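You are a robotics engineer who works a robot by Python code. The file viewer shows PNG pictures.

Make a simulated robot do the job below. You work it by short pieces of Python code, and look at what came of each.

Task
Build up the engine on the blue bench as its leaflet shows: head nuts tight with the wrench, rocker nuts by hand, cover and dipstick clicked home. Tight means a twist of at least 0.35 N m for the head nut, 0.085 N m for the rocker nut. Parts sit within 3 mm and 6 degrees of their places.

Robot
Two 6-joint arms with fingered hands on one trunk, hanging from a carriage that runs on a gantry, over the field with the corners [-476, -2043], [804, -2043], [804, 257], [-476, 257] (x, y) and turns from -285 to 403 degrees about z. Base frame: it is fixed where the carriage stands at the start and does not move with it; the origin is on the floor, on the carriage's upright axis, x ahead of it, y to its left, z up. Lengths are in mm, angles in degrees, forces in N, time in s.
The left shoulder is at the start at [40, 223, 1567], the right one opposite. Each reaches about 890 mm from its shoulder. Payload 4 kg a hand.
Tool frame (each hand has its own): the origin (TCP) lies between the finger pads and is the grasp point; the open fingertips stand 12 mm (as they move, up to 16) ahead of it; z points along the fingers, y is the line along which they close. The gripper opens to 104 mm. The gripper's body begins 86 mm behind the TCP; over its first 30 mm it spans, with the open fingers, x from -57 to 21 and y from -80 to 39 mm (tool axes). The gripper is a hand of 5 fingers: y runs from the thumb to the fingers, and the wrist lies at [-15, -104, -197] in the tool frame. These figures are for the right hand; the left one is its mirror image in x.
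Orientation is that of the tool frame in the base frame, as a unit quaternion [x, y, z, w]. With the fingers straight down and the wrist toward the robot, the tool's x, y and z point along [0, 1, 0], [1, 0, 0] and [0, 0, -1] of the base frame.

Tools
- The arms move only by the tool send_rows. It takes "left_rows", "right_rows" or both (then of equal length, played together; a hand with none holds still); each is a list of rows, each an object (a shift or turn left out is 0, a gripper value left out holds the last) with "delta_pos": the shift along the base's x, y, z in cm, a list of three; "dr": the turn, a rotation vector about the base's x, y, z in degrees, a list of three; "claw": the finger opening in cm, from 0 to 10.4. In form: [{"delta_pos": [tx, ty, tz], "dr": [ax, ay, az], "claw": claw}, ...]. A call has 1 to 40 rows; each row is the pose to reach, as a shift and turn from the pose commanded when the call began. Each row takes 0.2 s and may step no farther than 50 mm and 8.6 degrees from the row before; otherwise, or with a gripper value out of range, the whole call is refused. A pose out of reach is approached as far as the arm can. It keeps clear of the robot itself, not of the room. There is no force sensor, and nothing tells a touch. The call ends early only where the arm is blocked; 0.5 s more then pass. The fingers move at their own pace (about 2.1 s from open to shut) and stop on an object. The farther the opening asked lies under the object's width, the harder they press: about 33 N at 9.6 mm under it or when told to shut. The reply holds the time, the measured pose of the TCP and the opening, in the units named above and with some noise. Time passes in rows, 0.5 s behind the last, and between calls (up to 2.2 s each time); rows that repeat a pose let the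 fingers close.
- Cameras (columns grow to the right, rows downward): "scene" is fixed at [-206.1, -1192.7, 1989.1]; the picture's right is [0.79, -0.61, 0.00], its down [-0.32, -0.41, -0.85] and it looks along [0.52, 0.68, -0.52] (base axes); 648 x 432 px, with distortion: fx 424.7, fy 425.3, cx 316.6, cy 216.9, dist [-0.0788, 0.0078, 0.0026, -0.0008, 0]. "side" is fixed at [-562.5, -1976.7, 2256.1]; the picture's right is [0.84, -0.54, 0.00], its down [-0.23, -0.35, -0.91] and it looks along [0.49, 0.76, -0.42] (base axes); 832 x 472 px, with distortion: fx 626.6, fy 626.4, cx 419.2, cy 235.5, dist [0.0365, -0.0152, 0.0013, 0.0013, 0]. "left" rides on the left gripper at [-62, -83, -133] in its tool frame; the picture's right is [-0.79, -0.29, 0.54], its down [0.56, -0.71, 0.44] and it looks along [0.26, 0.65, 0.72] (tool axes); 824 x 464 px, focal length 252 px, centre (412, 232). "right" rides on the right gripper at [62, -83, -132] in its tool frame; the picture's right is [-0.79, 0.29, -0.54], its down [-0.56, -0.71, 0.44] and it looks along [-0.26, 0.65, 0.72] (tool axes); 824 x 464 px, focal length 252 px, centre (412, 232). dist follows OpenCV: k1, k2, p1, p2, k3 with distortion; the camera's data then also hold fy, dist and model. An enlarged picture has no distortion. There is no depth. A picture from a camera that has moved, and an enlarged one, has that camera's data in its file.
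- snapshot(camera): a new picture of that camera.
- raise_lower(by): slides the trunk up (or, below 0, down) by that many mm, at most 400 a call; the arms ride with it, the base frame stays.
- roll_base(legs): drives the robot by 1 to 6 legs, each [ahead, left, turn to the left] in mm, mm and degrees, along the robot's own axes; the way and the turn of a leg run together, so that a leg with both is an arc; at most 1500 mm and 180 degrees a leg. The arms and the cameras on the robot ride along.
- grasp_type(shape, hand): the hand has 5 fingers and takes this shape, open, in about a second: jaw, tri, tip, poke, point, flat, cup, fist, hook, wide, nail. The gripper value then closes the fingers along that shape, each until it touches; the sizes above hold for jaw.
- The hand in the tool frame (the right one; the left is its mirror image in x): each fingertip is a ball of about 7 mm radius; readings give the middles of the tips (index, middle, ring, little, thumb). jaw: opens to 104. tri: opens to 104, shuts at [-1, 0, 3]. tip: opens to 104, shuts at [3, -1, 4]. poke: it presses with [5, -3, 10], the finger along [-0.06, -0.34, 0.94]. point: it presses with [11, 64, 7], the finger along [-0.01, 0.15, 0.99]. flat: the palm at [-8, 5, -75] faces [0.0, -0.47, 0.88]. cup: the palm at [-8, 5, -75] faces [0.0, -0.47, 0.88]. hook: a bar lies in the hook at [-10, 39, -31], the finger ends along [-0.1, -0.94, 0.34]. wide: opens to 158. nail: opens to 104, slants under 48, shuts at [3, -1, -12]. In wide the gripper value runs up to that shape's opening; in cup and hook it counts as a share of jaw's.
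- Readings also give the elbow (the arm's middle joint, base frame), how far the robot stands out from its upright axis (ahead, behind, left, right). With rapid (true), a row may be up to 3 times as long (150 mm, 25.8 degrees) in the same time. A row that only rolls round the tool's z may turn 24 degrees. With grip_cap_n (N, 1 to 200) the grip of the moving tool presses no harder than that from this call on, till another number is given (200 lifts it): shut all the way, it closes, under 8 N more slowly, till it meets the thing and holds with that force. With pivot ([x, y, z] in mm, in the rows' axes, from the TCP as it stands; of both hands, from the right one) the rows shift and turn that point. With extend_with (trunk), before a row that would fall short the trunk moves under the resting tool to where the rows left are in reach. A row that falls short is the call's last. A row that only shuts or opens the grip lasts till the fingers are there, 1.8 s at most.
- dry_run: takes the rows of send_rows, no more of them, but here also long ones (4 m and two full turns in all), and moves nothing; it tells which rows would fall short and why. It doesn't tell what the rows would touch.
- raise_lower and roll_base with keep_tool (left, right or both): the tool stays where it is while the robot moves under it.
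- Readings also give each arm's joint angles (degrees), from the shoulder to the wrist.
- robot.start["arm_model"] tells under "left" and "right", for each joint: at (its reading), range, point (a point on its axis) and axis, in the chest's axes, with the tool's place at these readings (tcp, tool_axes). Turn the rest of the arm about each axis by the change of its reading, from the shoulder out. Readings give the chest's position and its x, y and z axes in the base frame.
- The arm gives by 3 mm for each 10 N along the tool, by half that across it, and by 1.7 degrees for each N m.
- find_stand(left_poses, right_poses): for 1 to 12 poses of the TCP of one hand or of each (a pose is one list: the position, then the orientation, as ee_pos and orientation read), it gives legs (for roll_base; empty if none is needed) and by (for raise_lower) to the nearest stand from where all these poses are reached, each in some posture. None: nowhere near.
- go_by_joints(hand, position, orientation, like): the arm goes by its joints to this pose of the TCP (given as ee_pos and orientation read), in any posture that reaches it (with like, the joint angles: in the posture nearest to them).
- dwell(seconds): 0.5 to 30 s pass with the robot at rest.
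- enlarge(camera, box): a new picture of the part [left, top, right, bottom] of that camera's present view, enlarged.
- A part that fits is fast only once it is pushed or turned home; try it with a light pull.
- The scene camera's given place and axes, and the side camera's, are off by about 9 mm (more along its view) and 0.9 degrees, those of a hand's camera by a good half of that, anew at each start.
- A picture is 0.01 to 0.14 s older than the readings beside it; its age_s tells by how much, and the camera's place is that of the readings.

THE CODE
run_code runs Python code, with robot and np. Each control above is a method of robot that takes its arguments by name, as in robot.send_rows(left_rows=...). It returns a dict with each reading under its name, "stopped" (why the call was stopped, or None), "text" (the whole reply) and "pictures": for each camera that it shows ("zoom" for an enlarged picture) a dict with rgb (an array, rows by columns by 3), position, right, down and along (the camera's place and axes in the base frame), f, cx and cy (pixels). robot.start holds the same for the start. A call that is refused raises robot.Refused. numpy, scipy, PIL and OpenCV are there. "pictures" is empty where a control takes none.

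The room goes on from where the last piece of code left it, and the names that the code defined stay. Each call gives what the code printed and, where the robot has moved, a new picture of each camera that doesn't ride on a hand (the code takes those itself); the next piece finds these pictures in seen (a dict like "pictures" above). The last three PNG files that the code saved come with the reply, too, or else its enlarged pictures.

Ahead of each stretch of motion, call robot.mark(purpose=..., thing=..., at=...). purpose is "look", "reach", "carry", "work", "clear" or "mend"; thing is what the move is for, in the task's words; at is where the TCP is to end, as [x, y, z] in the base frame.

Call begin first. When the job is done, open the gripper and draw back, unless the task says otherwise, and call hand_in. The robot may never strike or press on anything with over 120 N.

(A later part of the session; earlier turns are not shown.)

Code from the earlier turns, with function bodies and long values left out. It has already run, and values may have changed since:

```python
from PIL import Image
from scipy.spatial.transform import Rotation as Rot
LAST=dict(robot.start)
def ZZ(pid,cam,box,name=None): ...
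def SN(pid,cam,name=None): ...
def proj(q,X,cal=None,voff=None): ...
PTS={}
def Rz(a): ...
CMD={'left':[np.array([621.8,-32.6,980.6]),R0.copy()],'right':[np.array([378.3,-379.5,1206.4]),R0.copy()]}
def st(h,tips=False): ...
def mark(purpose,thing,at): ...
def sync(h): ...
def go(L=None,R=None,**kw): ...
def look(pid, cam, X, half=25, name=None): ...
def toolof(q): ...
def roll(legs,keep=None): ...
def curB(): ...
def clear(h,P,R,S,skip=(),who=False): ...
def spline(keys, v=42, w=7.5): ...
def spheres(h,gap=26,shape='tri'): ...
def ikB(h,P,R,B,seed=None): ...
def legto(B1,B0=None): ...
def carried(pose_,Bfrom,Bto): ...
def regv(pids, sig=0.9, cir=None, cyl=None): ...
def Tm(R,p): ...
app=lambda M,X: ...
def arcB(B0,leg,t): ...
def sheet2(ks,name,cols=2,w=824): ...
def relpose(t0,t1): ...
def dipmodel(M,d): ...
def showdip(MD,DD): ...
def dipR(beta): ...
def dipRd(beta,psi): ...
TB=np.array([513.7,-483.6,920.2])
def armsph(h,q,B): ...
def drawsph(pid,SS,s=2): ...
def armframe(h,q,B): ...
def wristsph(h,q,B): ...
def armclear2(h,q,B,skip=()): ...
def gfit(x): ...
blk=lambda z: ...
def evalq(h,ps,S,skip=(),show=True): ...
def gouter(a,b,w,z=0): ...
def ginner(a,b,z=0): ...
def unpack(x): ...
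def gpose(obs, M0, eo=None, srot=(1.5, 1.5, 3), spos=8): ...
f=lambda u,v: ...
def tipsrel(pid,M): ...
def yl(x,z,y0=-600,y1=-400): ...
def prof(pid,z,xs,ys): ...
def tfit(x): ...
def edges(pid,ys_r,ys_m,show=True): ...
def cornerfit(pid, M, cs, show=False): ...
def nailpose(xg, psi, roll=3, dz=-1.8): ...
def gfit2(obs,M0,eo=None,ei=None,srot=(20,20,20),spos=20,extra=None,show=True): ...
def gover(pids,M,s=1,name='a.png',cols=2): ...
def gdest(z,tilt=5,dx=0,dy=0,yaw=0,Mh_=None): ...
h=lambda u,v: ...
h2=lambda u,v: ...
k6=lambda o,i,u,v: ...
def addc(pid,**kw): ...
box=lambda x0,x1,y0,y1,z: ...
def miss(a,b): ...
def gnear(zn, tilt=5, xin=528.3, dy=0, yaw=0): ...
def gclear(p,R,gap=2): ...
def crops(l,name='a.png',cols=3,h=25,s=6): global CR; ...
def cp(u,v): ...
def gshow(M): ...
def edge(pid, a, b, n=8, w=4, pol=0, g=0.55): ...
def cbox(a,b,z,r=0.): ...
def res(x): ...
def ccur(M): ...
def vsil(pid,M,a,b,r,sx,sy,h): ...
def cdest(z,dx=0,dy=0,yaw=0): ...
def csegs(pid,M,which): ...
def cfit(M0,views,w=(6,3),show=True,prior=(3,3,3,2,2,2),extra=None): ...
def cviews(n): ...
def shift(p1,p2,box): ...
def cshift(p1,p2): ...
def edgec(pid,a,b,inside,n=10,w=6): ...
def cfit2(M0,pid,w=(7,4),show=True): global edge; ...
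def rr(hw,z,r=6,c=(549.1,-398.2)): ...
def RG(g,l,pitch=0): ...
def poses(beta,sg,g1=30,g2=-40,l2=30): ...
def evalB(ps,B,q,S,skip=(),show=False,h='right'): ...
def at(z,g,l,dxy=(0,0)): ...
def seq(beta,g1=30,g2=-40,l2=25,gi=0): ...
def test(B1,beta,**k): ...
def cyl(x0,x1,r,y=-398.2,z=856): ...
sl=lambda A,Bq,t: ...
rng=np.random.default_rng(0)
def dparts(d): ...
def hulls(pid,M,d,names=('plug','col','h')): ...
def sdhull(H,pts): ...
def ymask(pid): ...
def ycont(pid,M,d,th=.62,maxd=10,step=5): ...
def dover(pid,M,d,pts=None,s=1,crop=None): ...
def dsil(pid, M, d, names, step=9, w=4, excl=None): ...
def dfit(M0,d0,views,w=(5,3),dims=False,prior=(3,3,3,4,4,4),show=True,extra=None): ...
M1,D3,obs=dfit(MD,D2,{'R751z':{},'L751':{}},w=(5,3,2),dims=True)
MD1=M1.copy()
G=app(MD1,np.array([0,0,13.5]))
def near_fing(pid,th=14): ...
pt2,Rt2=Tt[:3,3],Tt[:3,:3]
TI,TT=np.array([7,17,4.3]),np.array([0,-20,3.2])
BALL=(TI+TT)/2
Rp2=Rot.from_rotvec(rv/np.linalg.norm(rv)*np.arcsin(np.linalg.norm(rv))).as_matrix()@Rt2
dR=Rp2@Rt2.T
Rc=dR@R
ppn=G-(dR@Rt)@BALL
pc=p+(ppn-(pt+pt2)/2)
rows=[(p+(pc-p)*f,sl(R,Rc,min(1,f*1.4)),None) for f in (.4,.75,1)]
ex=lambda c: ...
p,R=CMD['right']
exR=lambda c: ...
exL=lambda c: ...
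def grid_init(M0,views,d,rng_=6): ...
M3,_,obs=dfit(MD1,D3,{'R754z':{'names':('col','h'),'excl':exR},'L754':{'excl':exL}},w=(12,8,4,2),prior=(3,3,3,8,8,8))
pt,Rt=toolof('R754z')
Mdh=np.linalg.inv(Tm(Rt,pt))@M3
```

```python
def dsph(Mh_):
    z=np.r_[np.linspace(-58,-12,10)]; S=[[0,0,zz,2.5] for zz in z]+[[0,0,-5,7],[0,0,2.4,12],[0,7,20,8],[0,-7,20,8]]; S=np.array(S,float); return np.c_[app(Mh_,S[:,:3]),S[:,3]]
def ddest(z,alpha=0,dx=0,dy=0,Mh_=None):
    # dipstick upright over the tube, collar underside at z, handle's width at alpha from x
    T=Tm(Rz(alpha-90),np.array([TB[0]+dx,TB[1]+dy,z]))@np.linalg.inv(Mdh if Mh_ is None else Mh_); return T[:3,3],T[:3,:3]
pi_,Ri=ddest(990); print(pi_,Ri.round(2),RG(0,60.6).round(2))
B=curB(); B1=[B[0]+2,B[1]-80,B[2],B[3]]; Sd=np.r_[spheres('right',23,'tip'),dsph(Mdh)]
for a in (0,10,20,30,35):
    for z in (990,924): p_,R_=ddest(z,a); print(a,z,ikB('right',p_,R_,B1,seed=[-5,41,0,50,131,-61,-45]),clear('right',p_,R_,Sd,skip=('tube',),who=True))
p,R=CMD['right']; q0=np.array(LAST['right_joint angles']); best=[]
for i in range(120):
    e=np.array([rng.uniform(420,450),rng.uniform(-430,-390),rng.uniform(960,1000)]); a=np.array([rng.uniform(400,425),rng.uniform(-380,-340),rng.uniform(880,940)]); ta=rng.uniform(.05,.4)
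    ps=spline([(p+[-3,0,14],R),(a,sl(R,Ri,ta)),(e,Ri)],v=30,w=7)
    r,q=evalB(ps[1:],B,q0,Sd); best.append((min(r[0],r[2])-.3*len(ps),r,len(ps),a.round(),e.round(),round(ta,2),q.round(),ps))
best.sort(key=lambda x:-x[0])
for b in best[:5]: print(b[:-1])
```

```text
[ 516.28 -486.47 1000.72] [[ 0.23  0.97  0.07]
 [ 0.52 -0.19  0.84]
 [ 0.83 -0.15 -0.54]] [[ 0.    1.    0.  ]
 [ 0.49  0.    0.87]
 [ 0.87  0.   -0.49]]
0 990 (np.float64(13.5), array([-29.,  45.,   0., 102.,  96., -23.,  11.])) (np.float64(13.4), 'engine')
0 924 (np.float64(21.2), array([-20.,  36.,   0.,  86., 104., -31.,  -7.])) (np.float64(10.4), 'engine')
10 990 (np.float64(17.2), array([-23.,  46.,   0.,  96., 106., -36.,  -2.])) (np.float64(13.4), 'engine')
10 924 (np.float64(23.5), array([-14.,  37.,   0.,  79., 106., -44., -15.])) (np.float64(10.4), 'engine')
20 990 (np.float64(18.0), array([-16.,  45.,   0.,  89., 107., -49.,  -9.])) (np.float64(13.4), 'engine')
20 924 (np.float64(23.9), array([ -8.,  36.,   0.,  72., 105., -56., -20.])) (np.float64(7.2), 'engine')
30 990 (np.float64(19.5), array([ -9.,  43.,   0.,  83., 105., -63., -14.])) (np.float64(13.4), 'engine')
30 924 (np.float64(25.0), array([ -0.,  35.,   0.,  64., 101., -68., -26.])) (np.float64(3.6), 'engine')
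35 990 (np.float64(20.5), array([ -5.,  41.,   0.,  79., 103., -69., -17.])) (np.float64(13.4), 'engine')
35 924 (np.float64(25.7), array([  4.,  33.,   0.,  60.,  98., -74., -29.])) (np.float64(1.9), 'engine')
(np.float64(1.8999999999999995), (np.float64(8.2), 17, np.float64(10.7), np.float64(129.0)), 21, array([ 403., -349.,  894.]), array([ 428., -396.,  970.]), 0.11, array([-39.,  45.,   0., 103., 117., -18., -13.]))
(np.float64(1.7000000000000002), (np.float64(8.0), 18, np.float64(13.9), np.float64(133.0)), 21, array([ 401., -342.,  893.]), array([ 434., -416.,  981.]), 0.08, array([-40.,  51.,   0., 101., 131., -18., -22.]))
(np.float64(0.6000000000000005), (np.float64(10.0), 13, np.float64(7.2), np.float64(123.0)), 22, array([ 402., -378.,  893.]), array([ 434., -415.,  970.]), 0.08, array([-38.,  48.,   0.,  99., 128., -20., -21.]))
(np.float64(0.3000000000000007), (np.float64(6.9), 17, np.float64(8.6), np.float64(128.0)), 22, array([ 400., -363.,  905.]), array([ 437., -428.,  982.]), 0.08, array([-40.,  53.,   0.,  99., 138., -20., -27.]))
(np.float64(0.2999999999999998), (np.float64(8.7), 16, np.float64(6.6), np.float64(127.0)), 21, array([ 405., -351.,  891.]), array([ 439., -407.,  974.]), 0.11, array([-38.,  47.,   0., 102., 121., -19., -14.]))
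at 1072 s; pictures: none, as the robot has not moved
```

```python
print(BALL)
def RG2(g,l): return RG(g,l)@Rz(16)
BALL2=np.array([2.7,-.5,3.6])
def at2(z,g,l): R=RG2(g,l); return np.r_[TB[:2],z]-R@BALL2,R
for Bx in (B,B1):
    print('stand',np.round(Bx))
    for a in (20,30,35,40):
        for z in (990,924): p_,R_=ddest(z,a); print(' ',a,z,ikB('right',p_,R_,Bx,seed=[-5,41,0,60,111,-61,-25]))
    for l in (15,25,35):
        for g in (-45,-35,-20,0,15):
            p_,R_=at2(938,g,l); print('  l',l,'g',g,ikB('right',p_,R_,Bx),clear('right',p_,R_,spheres('right',10,'tip'),skip=('tube',),who=True),clear('right',p_,R_,spheres('right',20,'tip'),skip=('tube',),who=True))
```

```text
[ 3.5  -1.5   3.75]
stand [  99. -122.    9. 1515.]
  20 990 (np.float64(14.2), array([-12.,  51.,   0.,  74., 120., -58., -21.]))
  20 924 (np.float64(20.8), array([  0.,  41.,   0.,  53., 112., -67., -32.]))
  30 990 (np.float64(16.4), array([ -3.,  47.,   0.,  66., 113., -72., -25.]))
  30 924 (np.float64(22.5), array([ 13.,  38.,   0.,  38., 103., -80., -41.]))
  35 990 (np.float64(17.5), array([  2.,  46.,   0.,  62., 109., -78., -28.]))
  35 924 (-99, None)
  40 990 (np.float64(18.8), array([  6.,  44.,   0.,  58., 104., -85., -30.]))
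  40 924 (-99, None)
  l 15 g -45 (np.float64(28.5), array([-21.,  16.,   0.,  99., -18., -59.,  90.])) (np.float64(-5.9), 'engine') (np.float64(-8.3), 'engine')
  l 15 g -35 (np.float64(31.8), array([-23.,  19.,   0., 100., -12., -53.,  81.])) (np.float64(-1.3), 'engine') (np.float64(-3.2), 'engine')
  l 15 g -20 (np.float64(32.1), array([-25.,  24.,   0., 101.,  -1., -46.,  67.])) (np.float64(6.4), 'engine') (np.float64(4.2), 'engine')
  l 15 g 0 (np.float64(27.3), array([-25.,  31.,   0., 101.,  19., -39.,  41.])) (np.float64(13.8), 'engine') (np.float64(12.5), 'engine')
  l 15 g 15 (np.float64(24.0), array([-24.,  36.,   0., 100.,  38., -39.,  19.])) (np.float64(12.2), 'engine') (np.float64(12.2), 'engine')
  l 25 g -45 (np.float64(32.2), array([-25.,  19.,   0.,  99., -14., -48.,  98.])) (np.float64(-0.5), 'engine') (np.float64(-3.3), 'engine')
  l 25 g -35 (np.float64(32.2), array([-27.,  23.,   0., 100.,  -6., -42.,  88.])) (np.float64(3.7), 'engine') (np.float64(0.7), 'engine')
  l 25 g -20 (np.float64(26.0), array([-27.,  29.,   0., 100.,  10., -36.,  69.])) (np.float64(9.6), 'engine') (np.float64(7.0), 'engine')
  l 25 g 0 (np.float64(23.6), array([-26.,  36.,   0.,  99.,  38., -34.,  36.])) (np.float64(13.9), 'engine') (np.float64(12.6), 'engine')
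  l 25 g 15 (np.float64(20.7), array([-22.,  41.,   0.,  96.,  59., -38.,  10.])) (np.float64(12.0), 'engine') (np.float64(12.0), 'engine')
  l 35 g -45 (np.float64(24.4), array([-29.,  22.,   0.,  97., -13., -34., 107.])) (np.float64(2.4), 'engine') (np.float64(-1.0), 'engine')
  l 35 g -35 (np.float64(19.4), array([-29.,  26.,   0.,  97.,  -1., -29.,  93.])) (np.float64(6.3), 'engine') (np.float64(3.4), 'engine')
  l 35 g -20 (np.float64(15.8), array([-29.,  32.,   0.,  97.,  24., -26.,  66.])) (np.float64(9.9), 'engine') (np.float64(7.2), 'engine')
  l 35 g 0 (np.float64(19.8), array([-25.,  41.,   0.,  95.,  62., -30.,  24.])) (np.float64(13.9), 'engine') (np.float64(12.8), 'engine')
  l 35 g 15 (np.float64(18.7), array([-19.,  44.,   0.,  88.,  81., -40.,  -2.])) (np.float64(11.9), 'engine') (np.float64(11.7), 'engine')
stand [ 101. -202.    9. 1515.]
  20 990 (np.float64(18.0), array([-16.,  45.,   0.,  89., 107., -49.,  -9.]))
  20 924 (np.float64(23.9), array([ -8.,  36.,   0.,  72., 105., -56., -20.]))
  30 990 (np.float64(19.5), array([ -9.,  43.,   0.,  83., 105., -63., -14.]))
  30 924 (np.float64(25.0), array([ -0.,  35.,   0.,  64., 101., -68., -26.]))
  35 990 (np.float64(20.5), array([ -5.,  41.,   0.,  79., 103., -69., -17.]))
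  35 924 (np.float64(25.7), array([  4.,  33.,   0.,  60.,  98., -74., -29.]))
  40 990 (np.float64(21.5), array([ -1.,  40.,   0.,  76., 101., -76., -19.]))
  40 924 (np.float64(26.5), array([  8.,  32.,   0.,  55.,  94., -80., -33.]))
  l 15 g -45 (np.float64(14.1), array([-18.,   1.,   0., 100., -30., -61.,  86.])) (np.float64(-5.9), 'engine') (np.float64(-8.3), 'engine')
  l 15 g -35 (np.float64(17.0), array([-20.,   4.,   0., 101., -23., -56.,  76.])) (np.float64(-1.3), 'engine') (np.float64(-3.2), 'engine')
  l 15 g -20 (np.float64(22.0), array([-22.,   9.,   0., 103., -11., -51.,  61.])) (np.float64(6.4), 'engine') (np.float64(4.2), 'engine')
  l 15 g 0 (np.float64(29.4), array([-22.,  16.,   0., 105.,   8., -47.,  38.])) (np.float64(13.8), 'engine') (np.float64(12.5), 'engine')
  l 15 g 15 (np.float64(33.4), array([-21.,  22.,   0., 105.,  24., -47.,  19.])) (np.float64(12.2), 'engine') (np.float64(12.2), 'engine')
  l 25 g -45 (np.float64(17.5), array([-23.,   5.,   0., 101., -24., -51.,  92.])) (np.float64(-0.5), 'engine') (np.float64(-3.3), 'engine')
  l 25 g -35 (np.float64(21.3), array([-24.,   8.,   0., 102., -15., -47.,  81.])) (np.float64(3.7), 'engine') (np.float64(0.7), 'engine')
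  l 25 g -20 (np.float64(27.3), array([-24.,  14.,   0., 104.,   0., -43.,  64.])) (np.float64(9.6), 'engine') (np.float64(7.0), 'engine')
  l 25 g 0 (np.float64(32.2), array([-23.,  23.,   0., 104.,  24., -42.,  37.])) (np.float64(13.9), 'engine') (np.float64(12.6), 'engine')
  l 25 g 15 (np.float64(29.3), array([-21.,  28.,   0., 102.,  42., -45.,  17.])) (np.float64(12.0), 'engine') (np.float64(12.0), 'engine')
  l 35 g -45 (np.float64(20.7), array([-26.,   8.,   0., 100., -21., -39., 100.])) (np.float64(2.4), 'engine') (np.float64(-1.0), 'engine')
  l 35 g -35 (np.float64(25.0), array([-27.,  12.,   0., 101.,  -9., -36.,  86.])) (np.float64(6.3), 'engine') (np.float64(3.4), 'engine')
  l 35 g -20 (np.float64(23.9), array([-27.,  19.,   0., 102.,  12., -34.,  64.])) (np.float64(9.9), 'engine') (np.float64(7.2), 'engine')
  l 35 g 0 (np.float64(26.7), array([-24.,  28.,   0., 101.,  42., -37.,  33.])) (np.float64(13.9), 'engine') (np.float64(12.8), 'engine')
  l 35 g 15 (np.float64(26.0), array([-19.,  33.,   0.,  97.,  61., -44.,  11.])) (np.float64(11.9), 'engine') (np.float64(11.7), 'engine')
at 1072 s; pictures: none, as the robot has not moved
```

```python
pi_,Ri=ddest(990,25); best=[]
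for i in range(100):
    e=np.array([rng.uniform(425,452),rng.uniform(-425,-395),rng.uniform(965,1000)]); a=np.array([rng.uniform(395,420),rng.uniform(-370,-340),rng.uniform(875,930)]); ta=rng.uniform(.03,.3)
    ps=spline([(p+[-4,0,14],R),(a,sl(R,Ri,ta)),(e,Ri)],v=30,w=7)
    r,q=evalB(ps[1:],B,q0,Sd); best.append((min(r[0],r[2])-.3*len(ps),r,len(ps),a.round(),e.round(),round(ta,2),q.round(),ps))
best.sort(key=lambda x:-x[0])
for b in best[:3]: print(b[:-1])
rows=[(p+[-.5,0,3],R,None),(p+[-2,0,8],R,None),(p+[-4,0,14],R,None)]+best[0][-1]
o=evalq('right',rows,Sd)
```

```text
(np.float64(6.6000000000000005), (np.float64(12.7), 20, np.float64(12.3), np.float64(129.0)), 19, array([ 396., -347.,  887.]), array([ 428., -403.,  998.]), 0.12, array([-30.,  51.,   0.,  97., 118., -44., -19.]))
(np.float64(5.7), (np.float64(13.7), 23, np.float64(11.4), np.float64(111.0)), 19, array([ 401., -342.,  904.]), array([ 429., -407.,  997.]), 0.22, array([-30.,  52.,   0.,  96., 119., -45., -20.]))
(np.float64(4.2), (np.float64(11.8), 21, np.float64(9.9), np.float64(130.0)), 19, array([ 399., -344.,  904.]), array([ 437., -423.,  999.]), 0.12, array([-28.,  53.,   0.,  93., 122., -47., -22.]))
[ 444. -330.  838.] 104 m 10 step 2 4.8 bench (68.0, 'engine') [ -19.   21.    0.   79.   98.  -51. -158.]
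[ 443. -330.  843.] 104 m 11 step 2 9.8 bench (73.0, 'engine') [ -20.   21.    0.   81.   97.  -50. -157.]
[ 441. -330.  849.] 104 m 12 step 2 15.8 bench (79.0, 'engine') [ -21.   22.    0.   83.   97.  -50. -156.]
[ 418. -337.  866.] 100 m 21 step 8 13.5 engine (107.0, 'engine') [ -26.   25.    0.   90.   98.  -48. -147.]
[ 399. -344.  882.] 96 m 29 step 8 18.1 engine (129.0, 'engine') [ -31.   28.    0.   95.  100.  -45. -139.]
[ 396. -350.  894.] 91 m 28 step 9 19.3 engine (133.0, 'engine') [ -32.   30.    0.   98.  100.  -44. -130.]
[ 396. -355.  904.] 86 m 27 step 9 19.4 engine (136.0, 'engine') [ -33.   32.    0.  100.  101.  -43. -122.]
[ 396. -360.  914.] 80 m 25 step 8 20.3 engine (140.0, 'engine') [ -34.   34.    0.  101.  102.  -42. -114.]
[ 397. -364.  924.] 75 m 23 step 8 21.8 engine (142.0, 'engine') [ -35.   37.    0.  103.  103.  -41. -106.]
[ 397. -369.  934.] 69 m 22 step 8 23.9 engine (144.0, 'engine') [-35.  39.   0. 104. 105. -40. -98.]
[ 398. -374.  943.] 63 m 20 step 7 26.5 engine (146.0, 'engine') [-36.  42.   0. 105. 107. -39. -91.]
[ 398. -378.  952.] 57 m 19 step 7 29.5 engine (149.0, 'engine') [-36.  44.   0. 105. 109. -38. -84.]
[ 399. -382.  960.] 52 m 17 step 7 32.5 engine (152.0, 'engine') [-36.  46.   0. 105. 111. -38. -77.]
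[ 401. -386.  967.] 46 m 16 step 6 30.7 engine (156.0, 'engine') [-36.  48.   0. 105. 113. -38. -71.]
[ 403. -390.  974.] 41 m 15 step 6 29.0 engine (158.0, 'engine') [-36.  50.   0. 105. 115. -37. -65.]
[ 405. -393.  980.] 36 m 14 step 6 27.3 engine (161.0, 'engine') [-36.  51.   0. 104. 117. -38. -59.]
[ 407. -396.  985.] 32 m 13 step 6 25.5 engine (163.0, 'engine') [-35.  52.   0. 103. 118. -38. -52.]
[ 410. -398.  990.] 28 m 13 step 6 23.6 engine (164.0, 'engine') [-35.  53.   0. 102. 119. -39. -46.]
[ 414. -400.  994.] 24 m 13 step 6 21.6 engine (164.0, 'engine') [-34.  53.   0. 101. 120. -40. -40.]
[ 418. -401.  996.] 20 m 13 step 7 17.9 engine (163.0, 'engine') [-33.  53.   0. 100. 120. -41. -33.]
[ 423. -402.  998.] 17 m 13 step 7 14.6 engine (161.0, 'engine') [-32.  52.   0.  99. 119. -43. -26.]
[ 428. -403.  998.] 14 m 14 step 7 12.3 engine (158.0, 'engine') [-30.  51.   0.  97. 118. -44. -19.]
min margin 9.9 max step 9 min clear 4.8 arm 68
at 1072 s; pictures: none, as the robot has not moved
```

```python
mark('carry','dipstick',ddest(924,35)[0])
r=go(R=rows[:3]); st('right',True)
SN('R755','right'); ZZ('R755z','right',[345,235,485,314]); look('L755','left',[455,-330,850],half=40)
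sheet2(['R754z','R755z','L754','L755'],'a.png')
```

```text
right t 1072.7 pos [ 440.7 -328.5  850.2] yaw 103.9 err [0.18 1.56 0.83] [0.12 0.08 0.21] gap 21.0 q [-21, 22, 0, 83, 97, -50, -156]
right t 1072.7 pos [ 440.7 -328.5  850.2] yaw 103.9 err [0.18 1.56 0.83] [0.12 0.08 0.21] gap 21.0 q [-21, 22, 0, 83, 97, -50, -156]
   tips [[7.0, 16.0, 4.3], [-9.5, -2.0, -59.6], [-26.9, -5.2, -66.3], [-43.4, -6.4, -70.7], [-1.3, -18.4, 2.6]]
at 1073 s; pictures: scene, side, a.png
```

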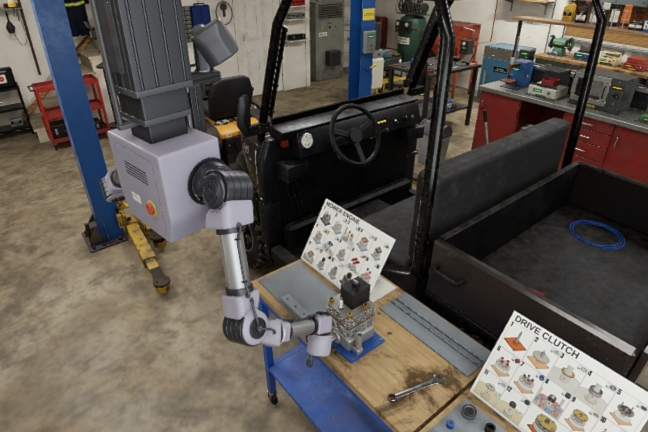

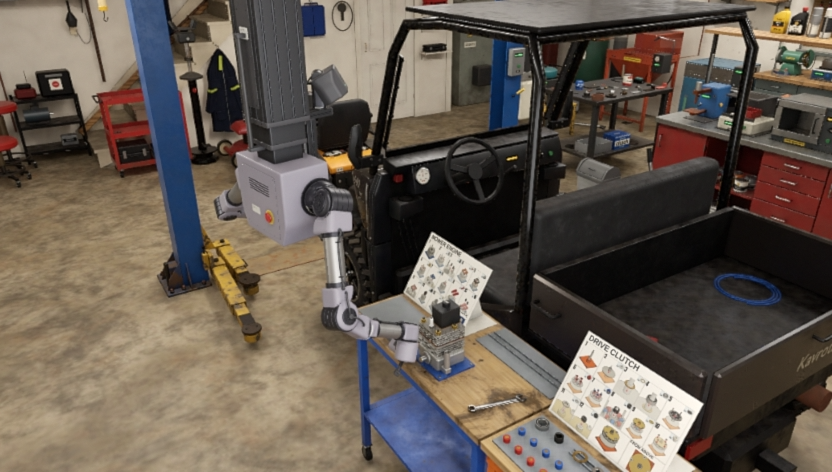

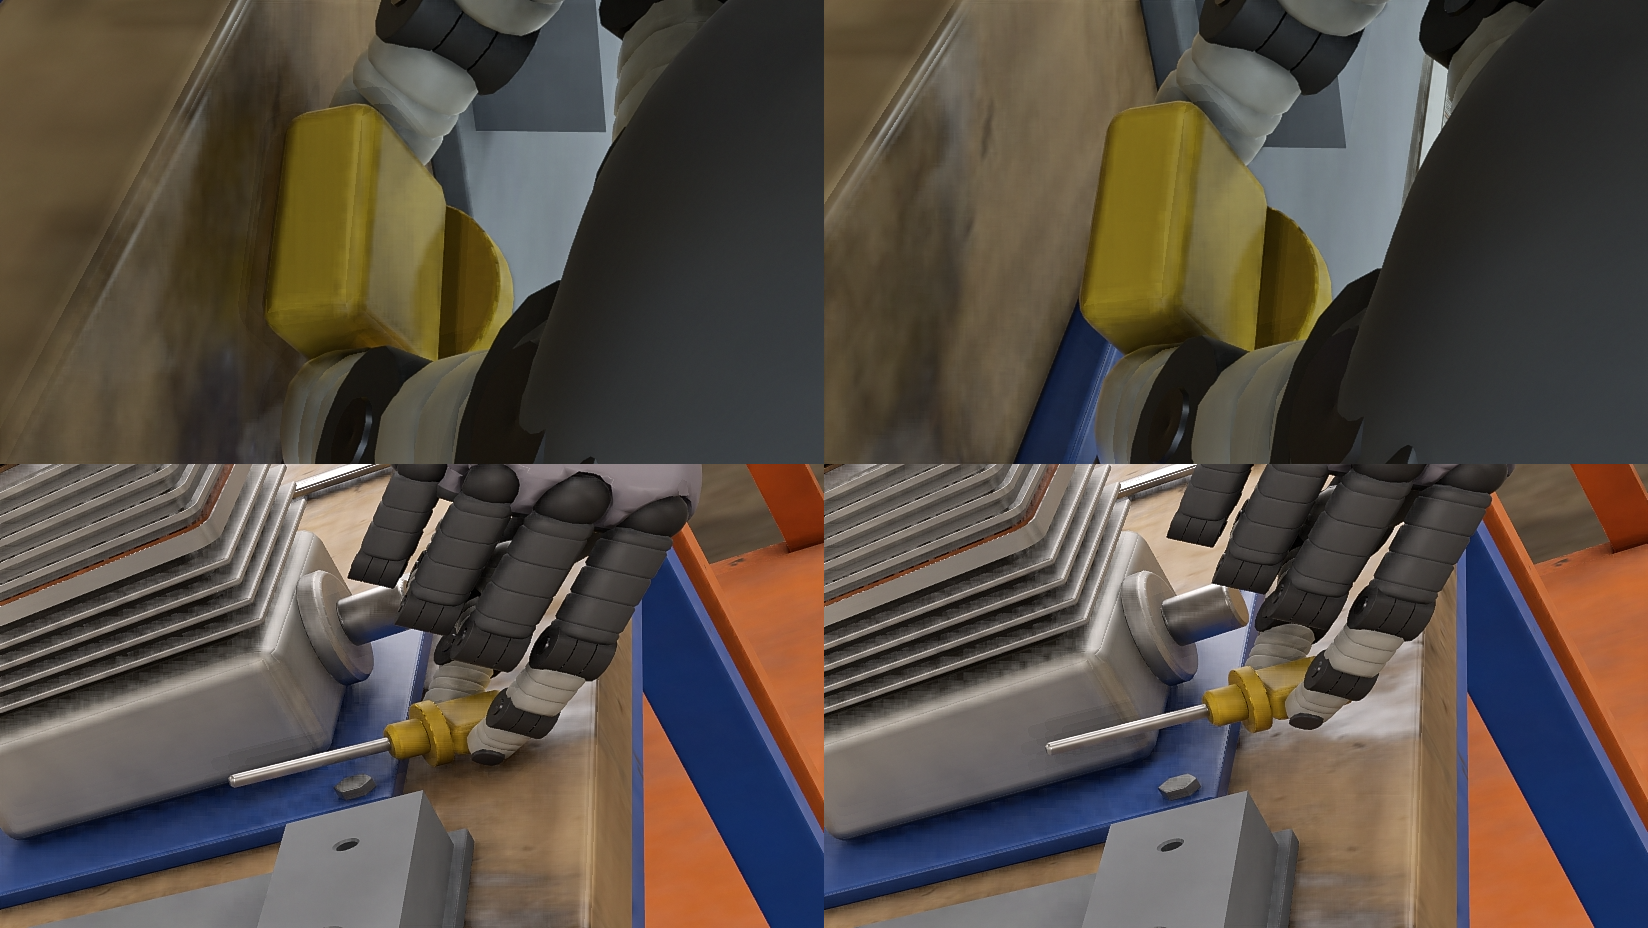

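```python
r=go(R=rows[3:]); st('right',True)
ZZ('R756z','right',[345,235,485,314]); pt,Rt=toolof('R756z'); Mx=Tm(Rt,pt)@Mdh; print(Mx[:3,3])
look('L756','left',Mx[:3,3]+[0,0,-15],half=40); look('S756','scene',Mx[:3,3],half=60); look('D756','side',Mx[:3,3],half=60)
sheet2(['R756z','L756','S756','D756'],'a.png')
```

```text
right t 1076.9 pos [ 427.4 -402.   997. ] yaw 14.3 err [-0.89  0.52 -1.35] [ 0.2  -0.22  0.19] gap 21.0 q [-30, 51, 0, 96, 119, -45, -20]
right t 1076.9 pos [ 427.4 -402.   997. ] yaw 14.3 err [-0.89  0.52 -1.35] [ 0.2  -0.22  0.19] gap 21.0 q [-30, 51, 0, 96, 119, -45, -20]
   tips [[7.0, 16.0, 4.3], [-9.5, -2.0, -59.6], [-26.9, -5.2, -66.3], [-43.4, -6.4, -70.7], [-1.3, -18.4, 2.6]]
[ 424.67 -400.75  987.46]
at 1077 s; pictures: scene, side, a.png
```

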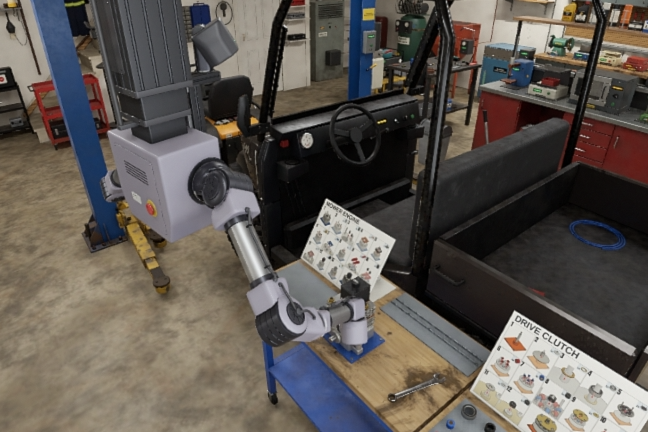

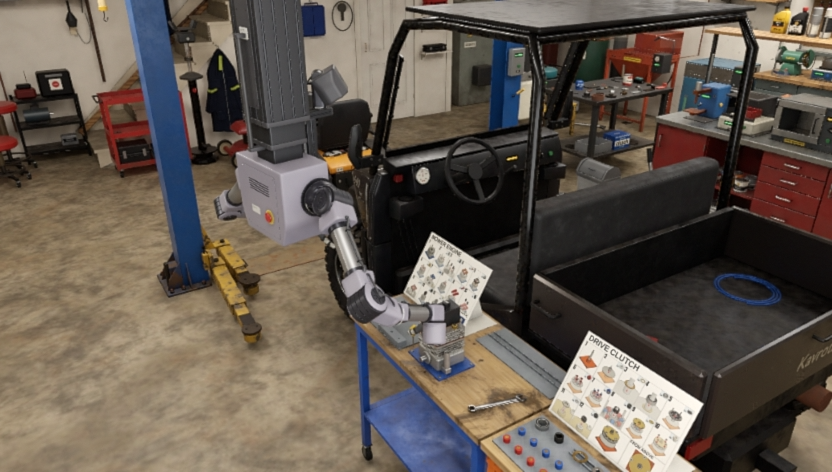

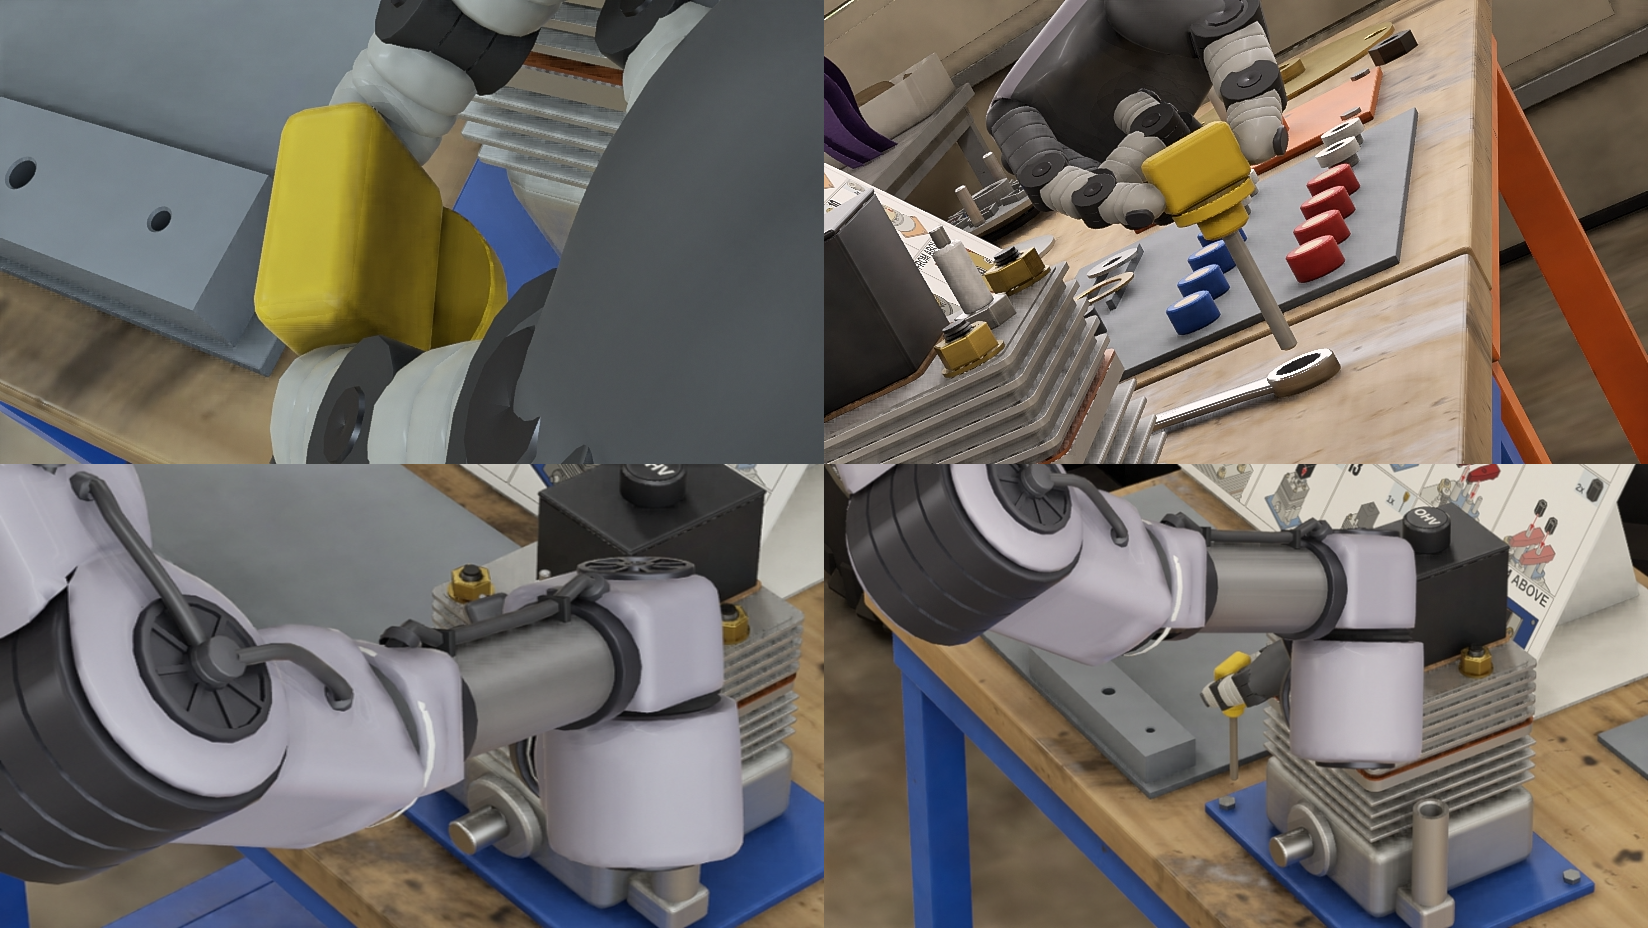

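```python
look('D756b','side',Mx[:3,3]+[0,0,-20],half=30)
ZZ('R756w','right',[290,200,520,330])
print(proj('R756z',PTS['HH']),proj('L756',PTS['sA']),proj('L756',PTS['sD']),proj('L756',PTS['Fplug']))
exR=lambda c:(c[1]>333 and c[0]>290) or (c[0]>372 and c[1]<170) or (c[0]>498 and c[1]>295)
exL=lambda c:(c[0]<345 and 150<c[1]<222) or (c[0]>405 and c[1]<170) or (335<c[0]<385 and c[1]<142)
Image.fromarray(np.vstack([dover('L756',Mx,D3,s=2,crop=(100,100,520,380)),dover('R756z',Mx,D3,s=2,crop=(130,90,550,370))])).save('a.png')
c=proj('D756b',Mx[:3,3]+[0,0,-20]); print(c); Image.fromarray(dover('D756b',Mx,D3,s=4,crop=(int(c[0]-100),int(c[1]-100),int(c[0]+100),int(c[1]+100)))).save('b.png')
```

```text
[162.98 221.24] [129.21 326.46] [178.99 253.85] [112.3 230. ]
[414.86 239.41]
at 1077 s; pictures: a.png, b.png
```

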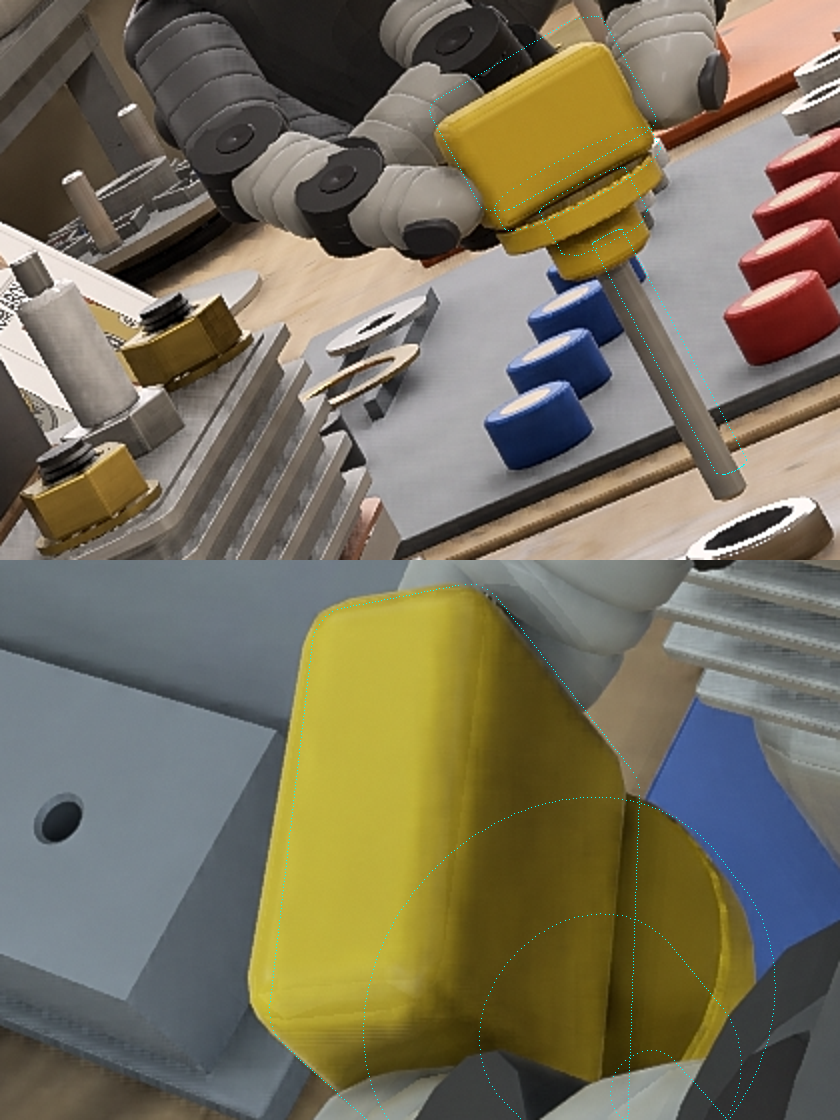

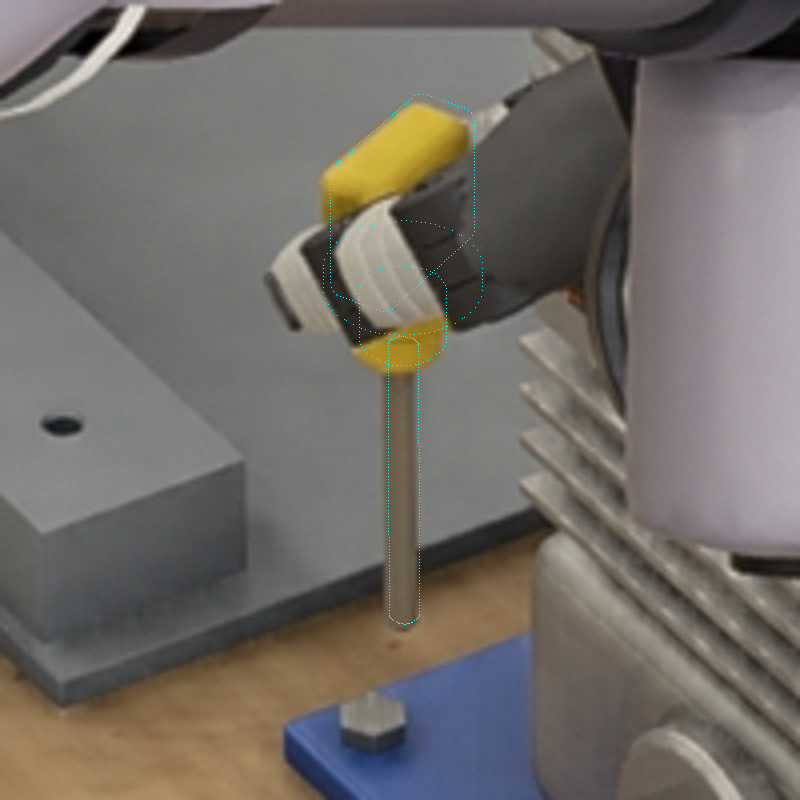

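```python
addc('L756',sA=(132.5,324.5),sD=(181.5,251.5),Fplug=(113,228.5)); regv(['L756'],sig=1.5)
addc('R756z',HH=(159.5,219)); regv(['R756z'],sig=1.2)
o_=np.array([int(c[0]-100),int(c[1]-100)]); print(proj('D756b',PTS['bFL']),o_+np.array([372,712])/4,proj('D756b',PTS['HH']),o_+np.array([62,425])/4)
pt,Rt=toolof('R756z'); Mx=Tm(Rt,pt)@Mdh; Mx[:3,3]+=[0,.5,-2.5]
exD=lambda c:(o_[1]+50<c[1]<o_[1]+86) or (c[0]>o_[0]+115 and c[1]<o_[1]+86) or (c[0]>o_[0]+95 and o_[1]+35<c[1]<o_[1]+86)
V={'R756z':{'names':('col','h'),'excl':exR},'L756':{'excl':exL},'D756b':{'excl':exD}}
M4,_,obs=dfit(Mx,D3,V,w=(9,6,4,2),prior=(4,4,4,8,8,8))
print(M4); Image.fromarray(np.vstack([dover('L756',M4,D3,obs['L756'],s=2,crop=(100,100,520,380)),dover('R756z',M4,D3,obs['R756z'],s=2,crop=(130,90,550,370))])).save('a.png')
Image.fromarray(dover('D756b',M4,D3,obs['D756b'],s=4,crop=(o_[0],o_[1],o_[0]+200,o_[1]+200))).save('b.png')
```

```text
L756 off [ 0.94  0.37 -1.15] [ 0.08 -0.    0.05] res [-0.7  0.2 -0.2  0.4  1.3 -0.3]
R756z off [-0.04 -0.57 -0.54] [-0.04  0.01 -0.  ] res [0.1 0.1]
[406.92 316.93] [407. 317.] [329.97 245.08] [329.5  245.25]
d [ 1.72  3.46 -0.98 -0.27 -0.73 -3.05] sd [0.05 0.12 0.14 0.34 0.12 0.31] n {'R756z': 55, 'L756': 48, 'D756b': 21} med 0.67 dims [49.77  9.87  6.56  4.76 11.98 22.83 25.76 11.19  2.07  2.31]
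[[   0.38    0.93   -0.02  426.35]
 [  -0.93    0.38    0.   -397.45]
 [   0.01    0.01    1.    983.38]
 [   0.      0.      0.      1.  ]]
at 1077 s; pictures: a.png, b.png
```

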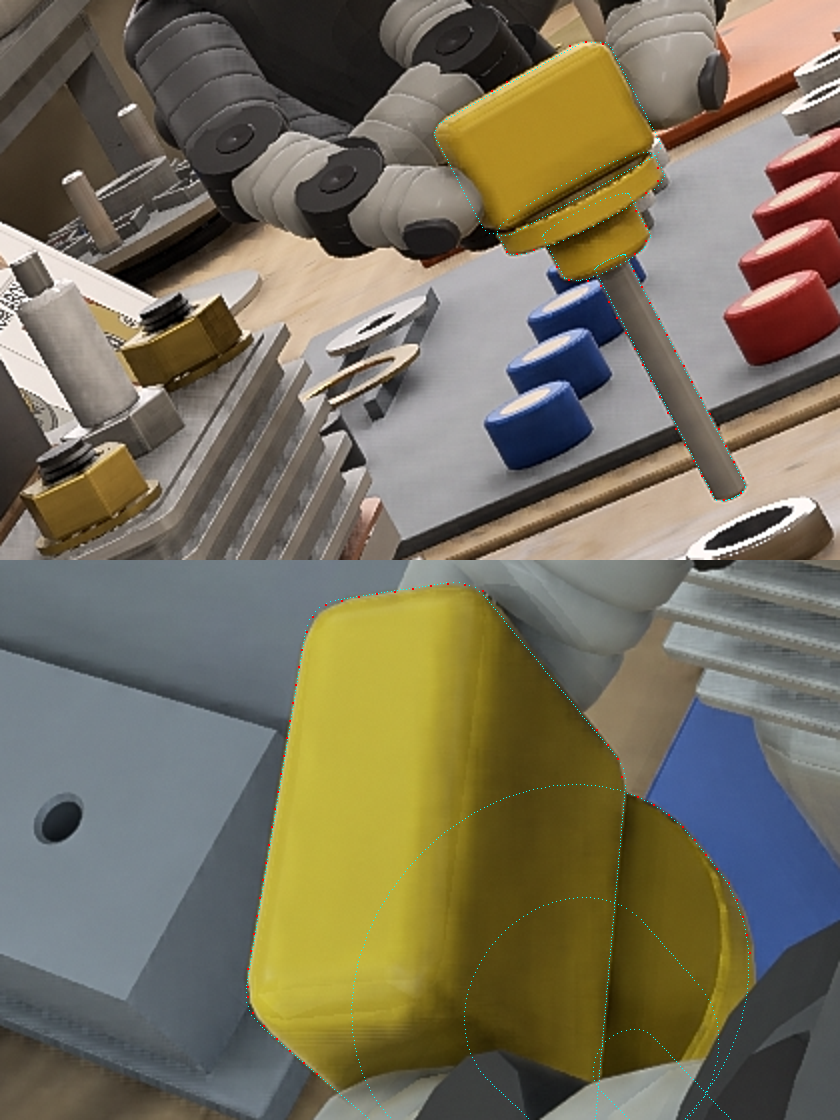

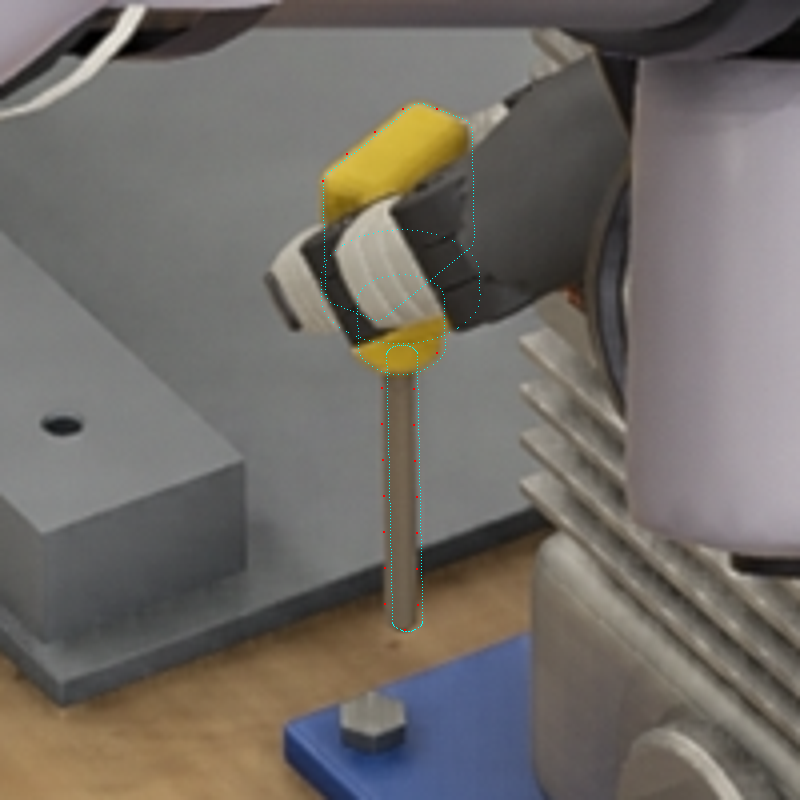

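```python
M4c=Tm(Rot.from_euler('x',.6,degrees=True).as_matrix()@M4[:3,:3],M4[:3,3]); Mdh=np.linalg.inv(Tm(Rt,pt))@M4c; print(Mdh)
for t in (LAST['right_fingertips'][0],LAST['right_fingertips'][4]): print(app(np.linalg.inv(Mdh),np.array(t)))
Sd=np.r_[spheres('right',22,'tip'),dsph(Mdh)]
B=curB(); B1=[B[0]+6,B[1]-85,B[2],B[3]]; leg=legto(B1); print(leg)
for t in (0,.25,.5,.75,1):
    Bt=arcB(B,leg,t); p_,R_=carried(CMD['right'],B,Bt); print(p_.round(),clear('right',p_,R_,Sd,who=True),armclear2('right',np.array(LAST['right_joint angles']),Bt),armclear2('left',np.array(LAST['left_joint angles']),Bt))
r=roll([leg]); print(r.get('stopped')); sync('right'); sync('left'); print(curB(),CMD['right'][0])
```

```text
[[-0.53  0.21  0.82 -8.64]
 [ 0.13  0.98 -0.17  1.76]
 [-0.84  0.02 -0.54 12.55]
 [ 0.    0.    0.    1.  ]]
[ 0.59 17.06 14.97]
[  1.77 -18.35  14.81]
[-7.909109471847708, -84.84365614094155, 0.0]
[ 428. -403.  998.] (np.float64(12.3), 'engine') (157.0, 'engine') (380.0, 'bench')
[ 430. -424.  998.] (np.float64(15.9), 'engine') (172.0, 'engine') (365.0, 'bench')
[ 431. -445.  998.] (np.float64(20.8), 'nD') (187.0, 'engine') (350.0, 'bench')
[ 433. -466.  998.] (np.float64(23.8), 'engine') (202.0, 'engine') (336.0, 'bench')
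[ 434. -488.  998.] (np.float64(30.0), 'engine') (217.0, 'engine') (323.0, 'bench')
left t 1078.2 pos [ 438.9  146.  1079.9] yaw -50.6 err [-2.03  0.03 -1.7 ] [-0.01  0.04  0.11] gap 22.3 q [-15, 50, 0, 98, 130, -56, -91]
right t 1078.2 pos [ 433.  -487.9  996.5] yaw 14.5 err [-1.46 -0.45 -2.65] [-0.18  0.02  0.37] gap 21.0 q [-30, 51, 0, 97, 118, -45, -19]
chest [ 105.3 -207.2 1516. ] 9.36
None
[np.float64(105.3), np.float64(-207.2), np.float64(9.357767981902118), np.float64(1516.0)] [ 433.  -487.9  996.5]
at 1078 s; pictures: scene, side
```

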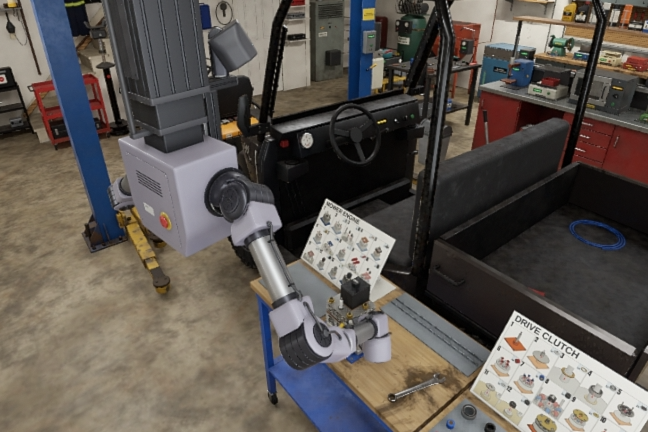

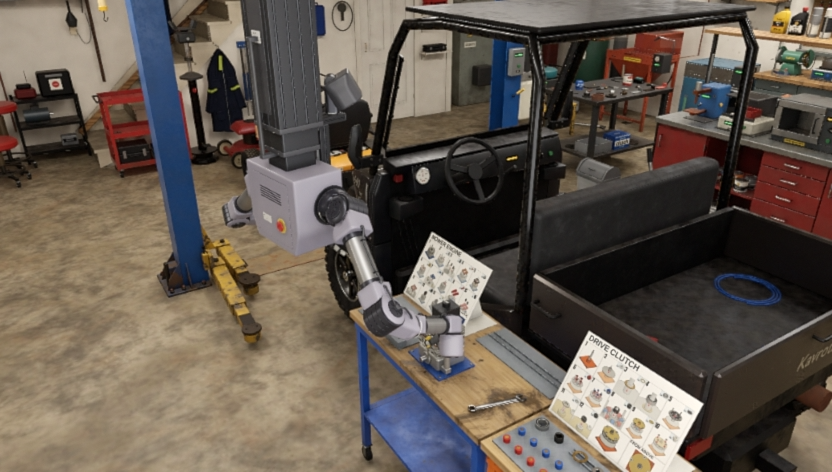

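```python
pd,Rd=ddest(988.5,30); p,R=CMD['right']
rows=spline([(p,R),(np.array([478,-492,1002.]),sl(R,Rd,.6)),(pd,Rd)],v=16,w=5)
rows=rows[:-1]+[(rows[-2][0]*.3+pd*.7,Rd,None),(pd,Rd,None)]
o=evalq('right',rows,Sd); assert o[:,0].min()>8 and o[:,2].min()>4
r=go(R=rows); st('right',True)
SN('R757','right','a.png'); ZZ('R757z','right',[345,235,485,314]); look('L757','left',[513,-484,985],half=40); look('S757','scene',TB+[0,0,30],half=60); look('D757','side',TB+[0,0,30],half=60)
sheet2(['R757z','L757','S757','D757'],'b.png')
```

```text
[ 447. -490.  999.] 16 m 15 step 4 26.1 engine (216.0, 'engine') [-27.  50.   0.  95. 116. -48. -18.]
[ 461. -491. 1001.] 17 m 15 step 4 20.6 engine (213.0, 'cover') [-23.  49.   0.  93. 113. -52. -17.]
[ 475. -492. 1002.] 19 m 16 step 4 18.7 engine (210.0, 'cover') [-19.  47.   0.  90. 111. -56. -16.]
[ 489. -492. 1002.] 20 m 17 step 4 15.3 engine (206.0, 'cover') [-15.  46.   0.  88. 108. -60. -15.]
[ 503. -491. 1003.] 21 m 19 step 4 11.8 tube (202.0, 'cover') [-11.  44.   0.  85. 106. -63. -14.]
[ 512. -489. 1003.] 22 m 19 step 3 8.2 tube (199.0, 'cover') [ -9.  43.   0.  83. 104. -66. -14.]
[ 516. -489. 1003.] 22 m 20 step 1 7.8 tube (198.0, 'cover') [ -8.  42.   0.  82. 104. -66. -14.]
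min margin 14.6 max step 4 min clear 7.8 arm 198
right t 1080.0 pos [ 518.2 -486.6 1002.5] yaw 22.0 err [ 1.76  2.05 -0.22] [ 0.03  0.04 -0.22] gap 20.0 q [-7, 42, 0, 82, 103, -66, -14]
right t 1080.0 pos [ 518.2 -486.6 1002.5] yaw 22.0 err [ 1.76  2.05 -0.22] [ 0.03  0.04 -0.22] gap 20.0 q [-7, 42, 0, 82, 103, -66, -14]
   tips [[7.0, 16.0, 4.3], [-9.5, -2.0, -59.6], [-26.9, -5.2, -66.3], [-43.4, -6.4, -70.7], [-1.3, -18.4, 2.6]]
at 1080 s; pictures: scene, side, a.png, b.png
```

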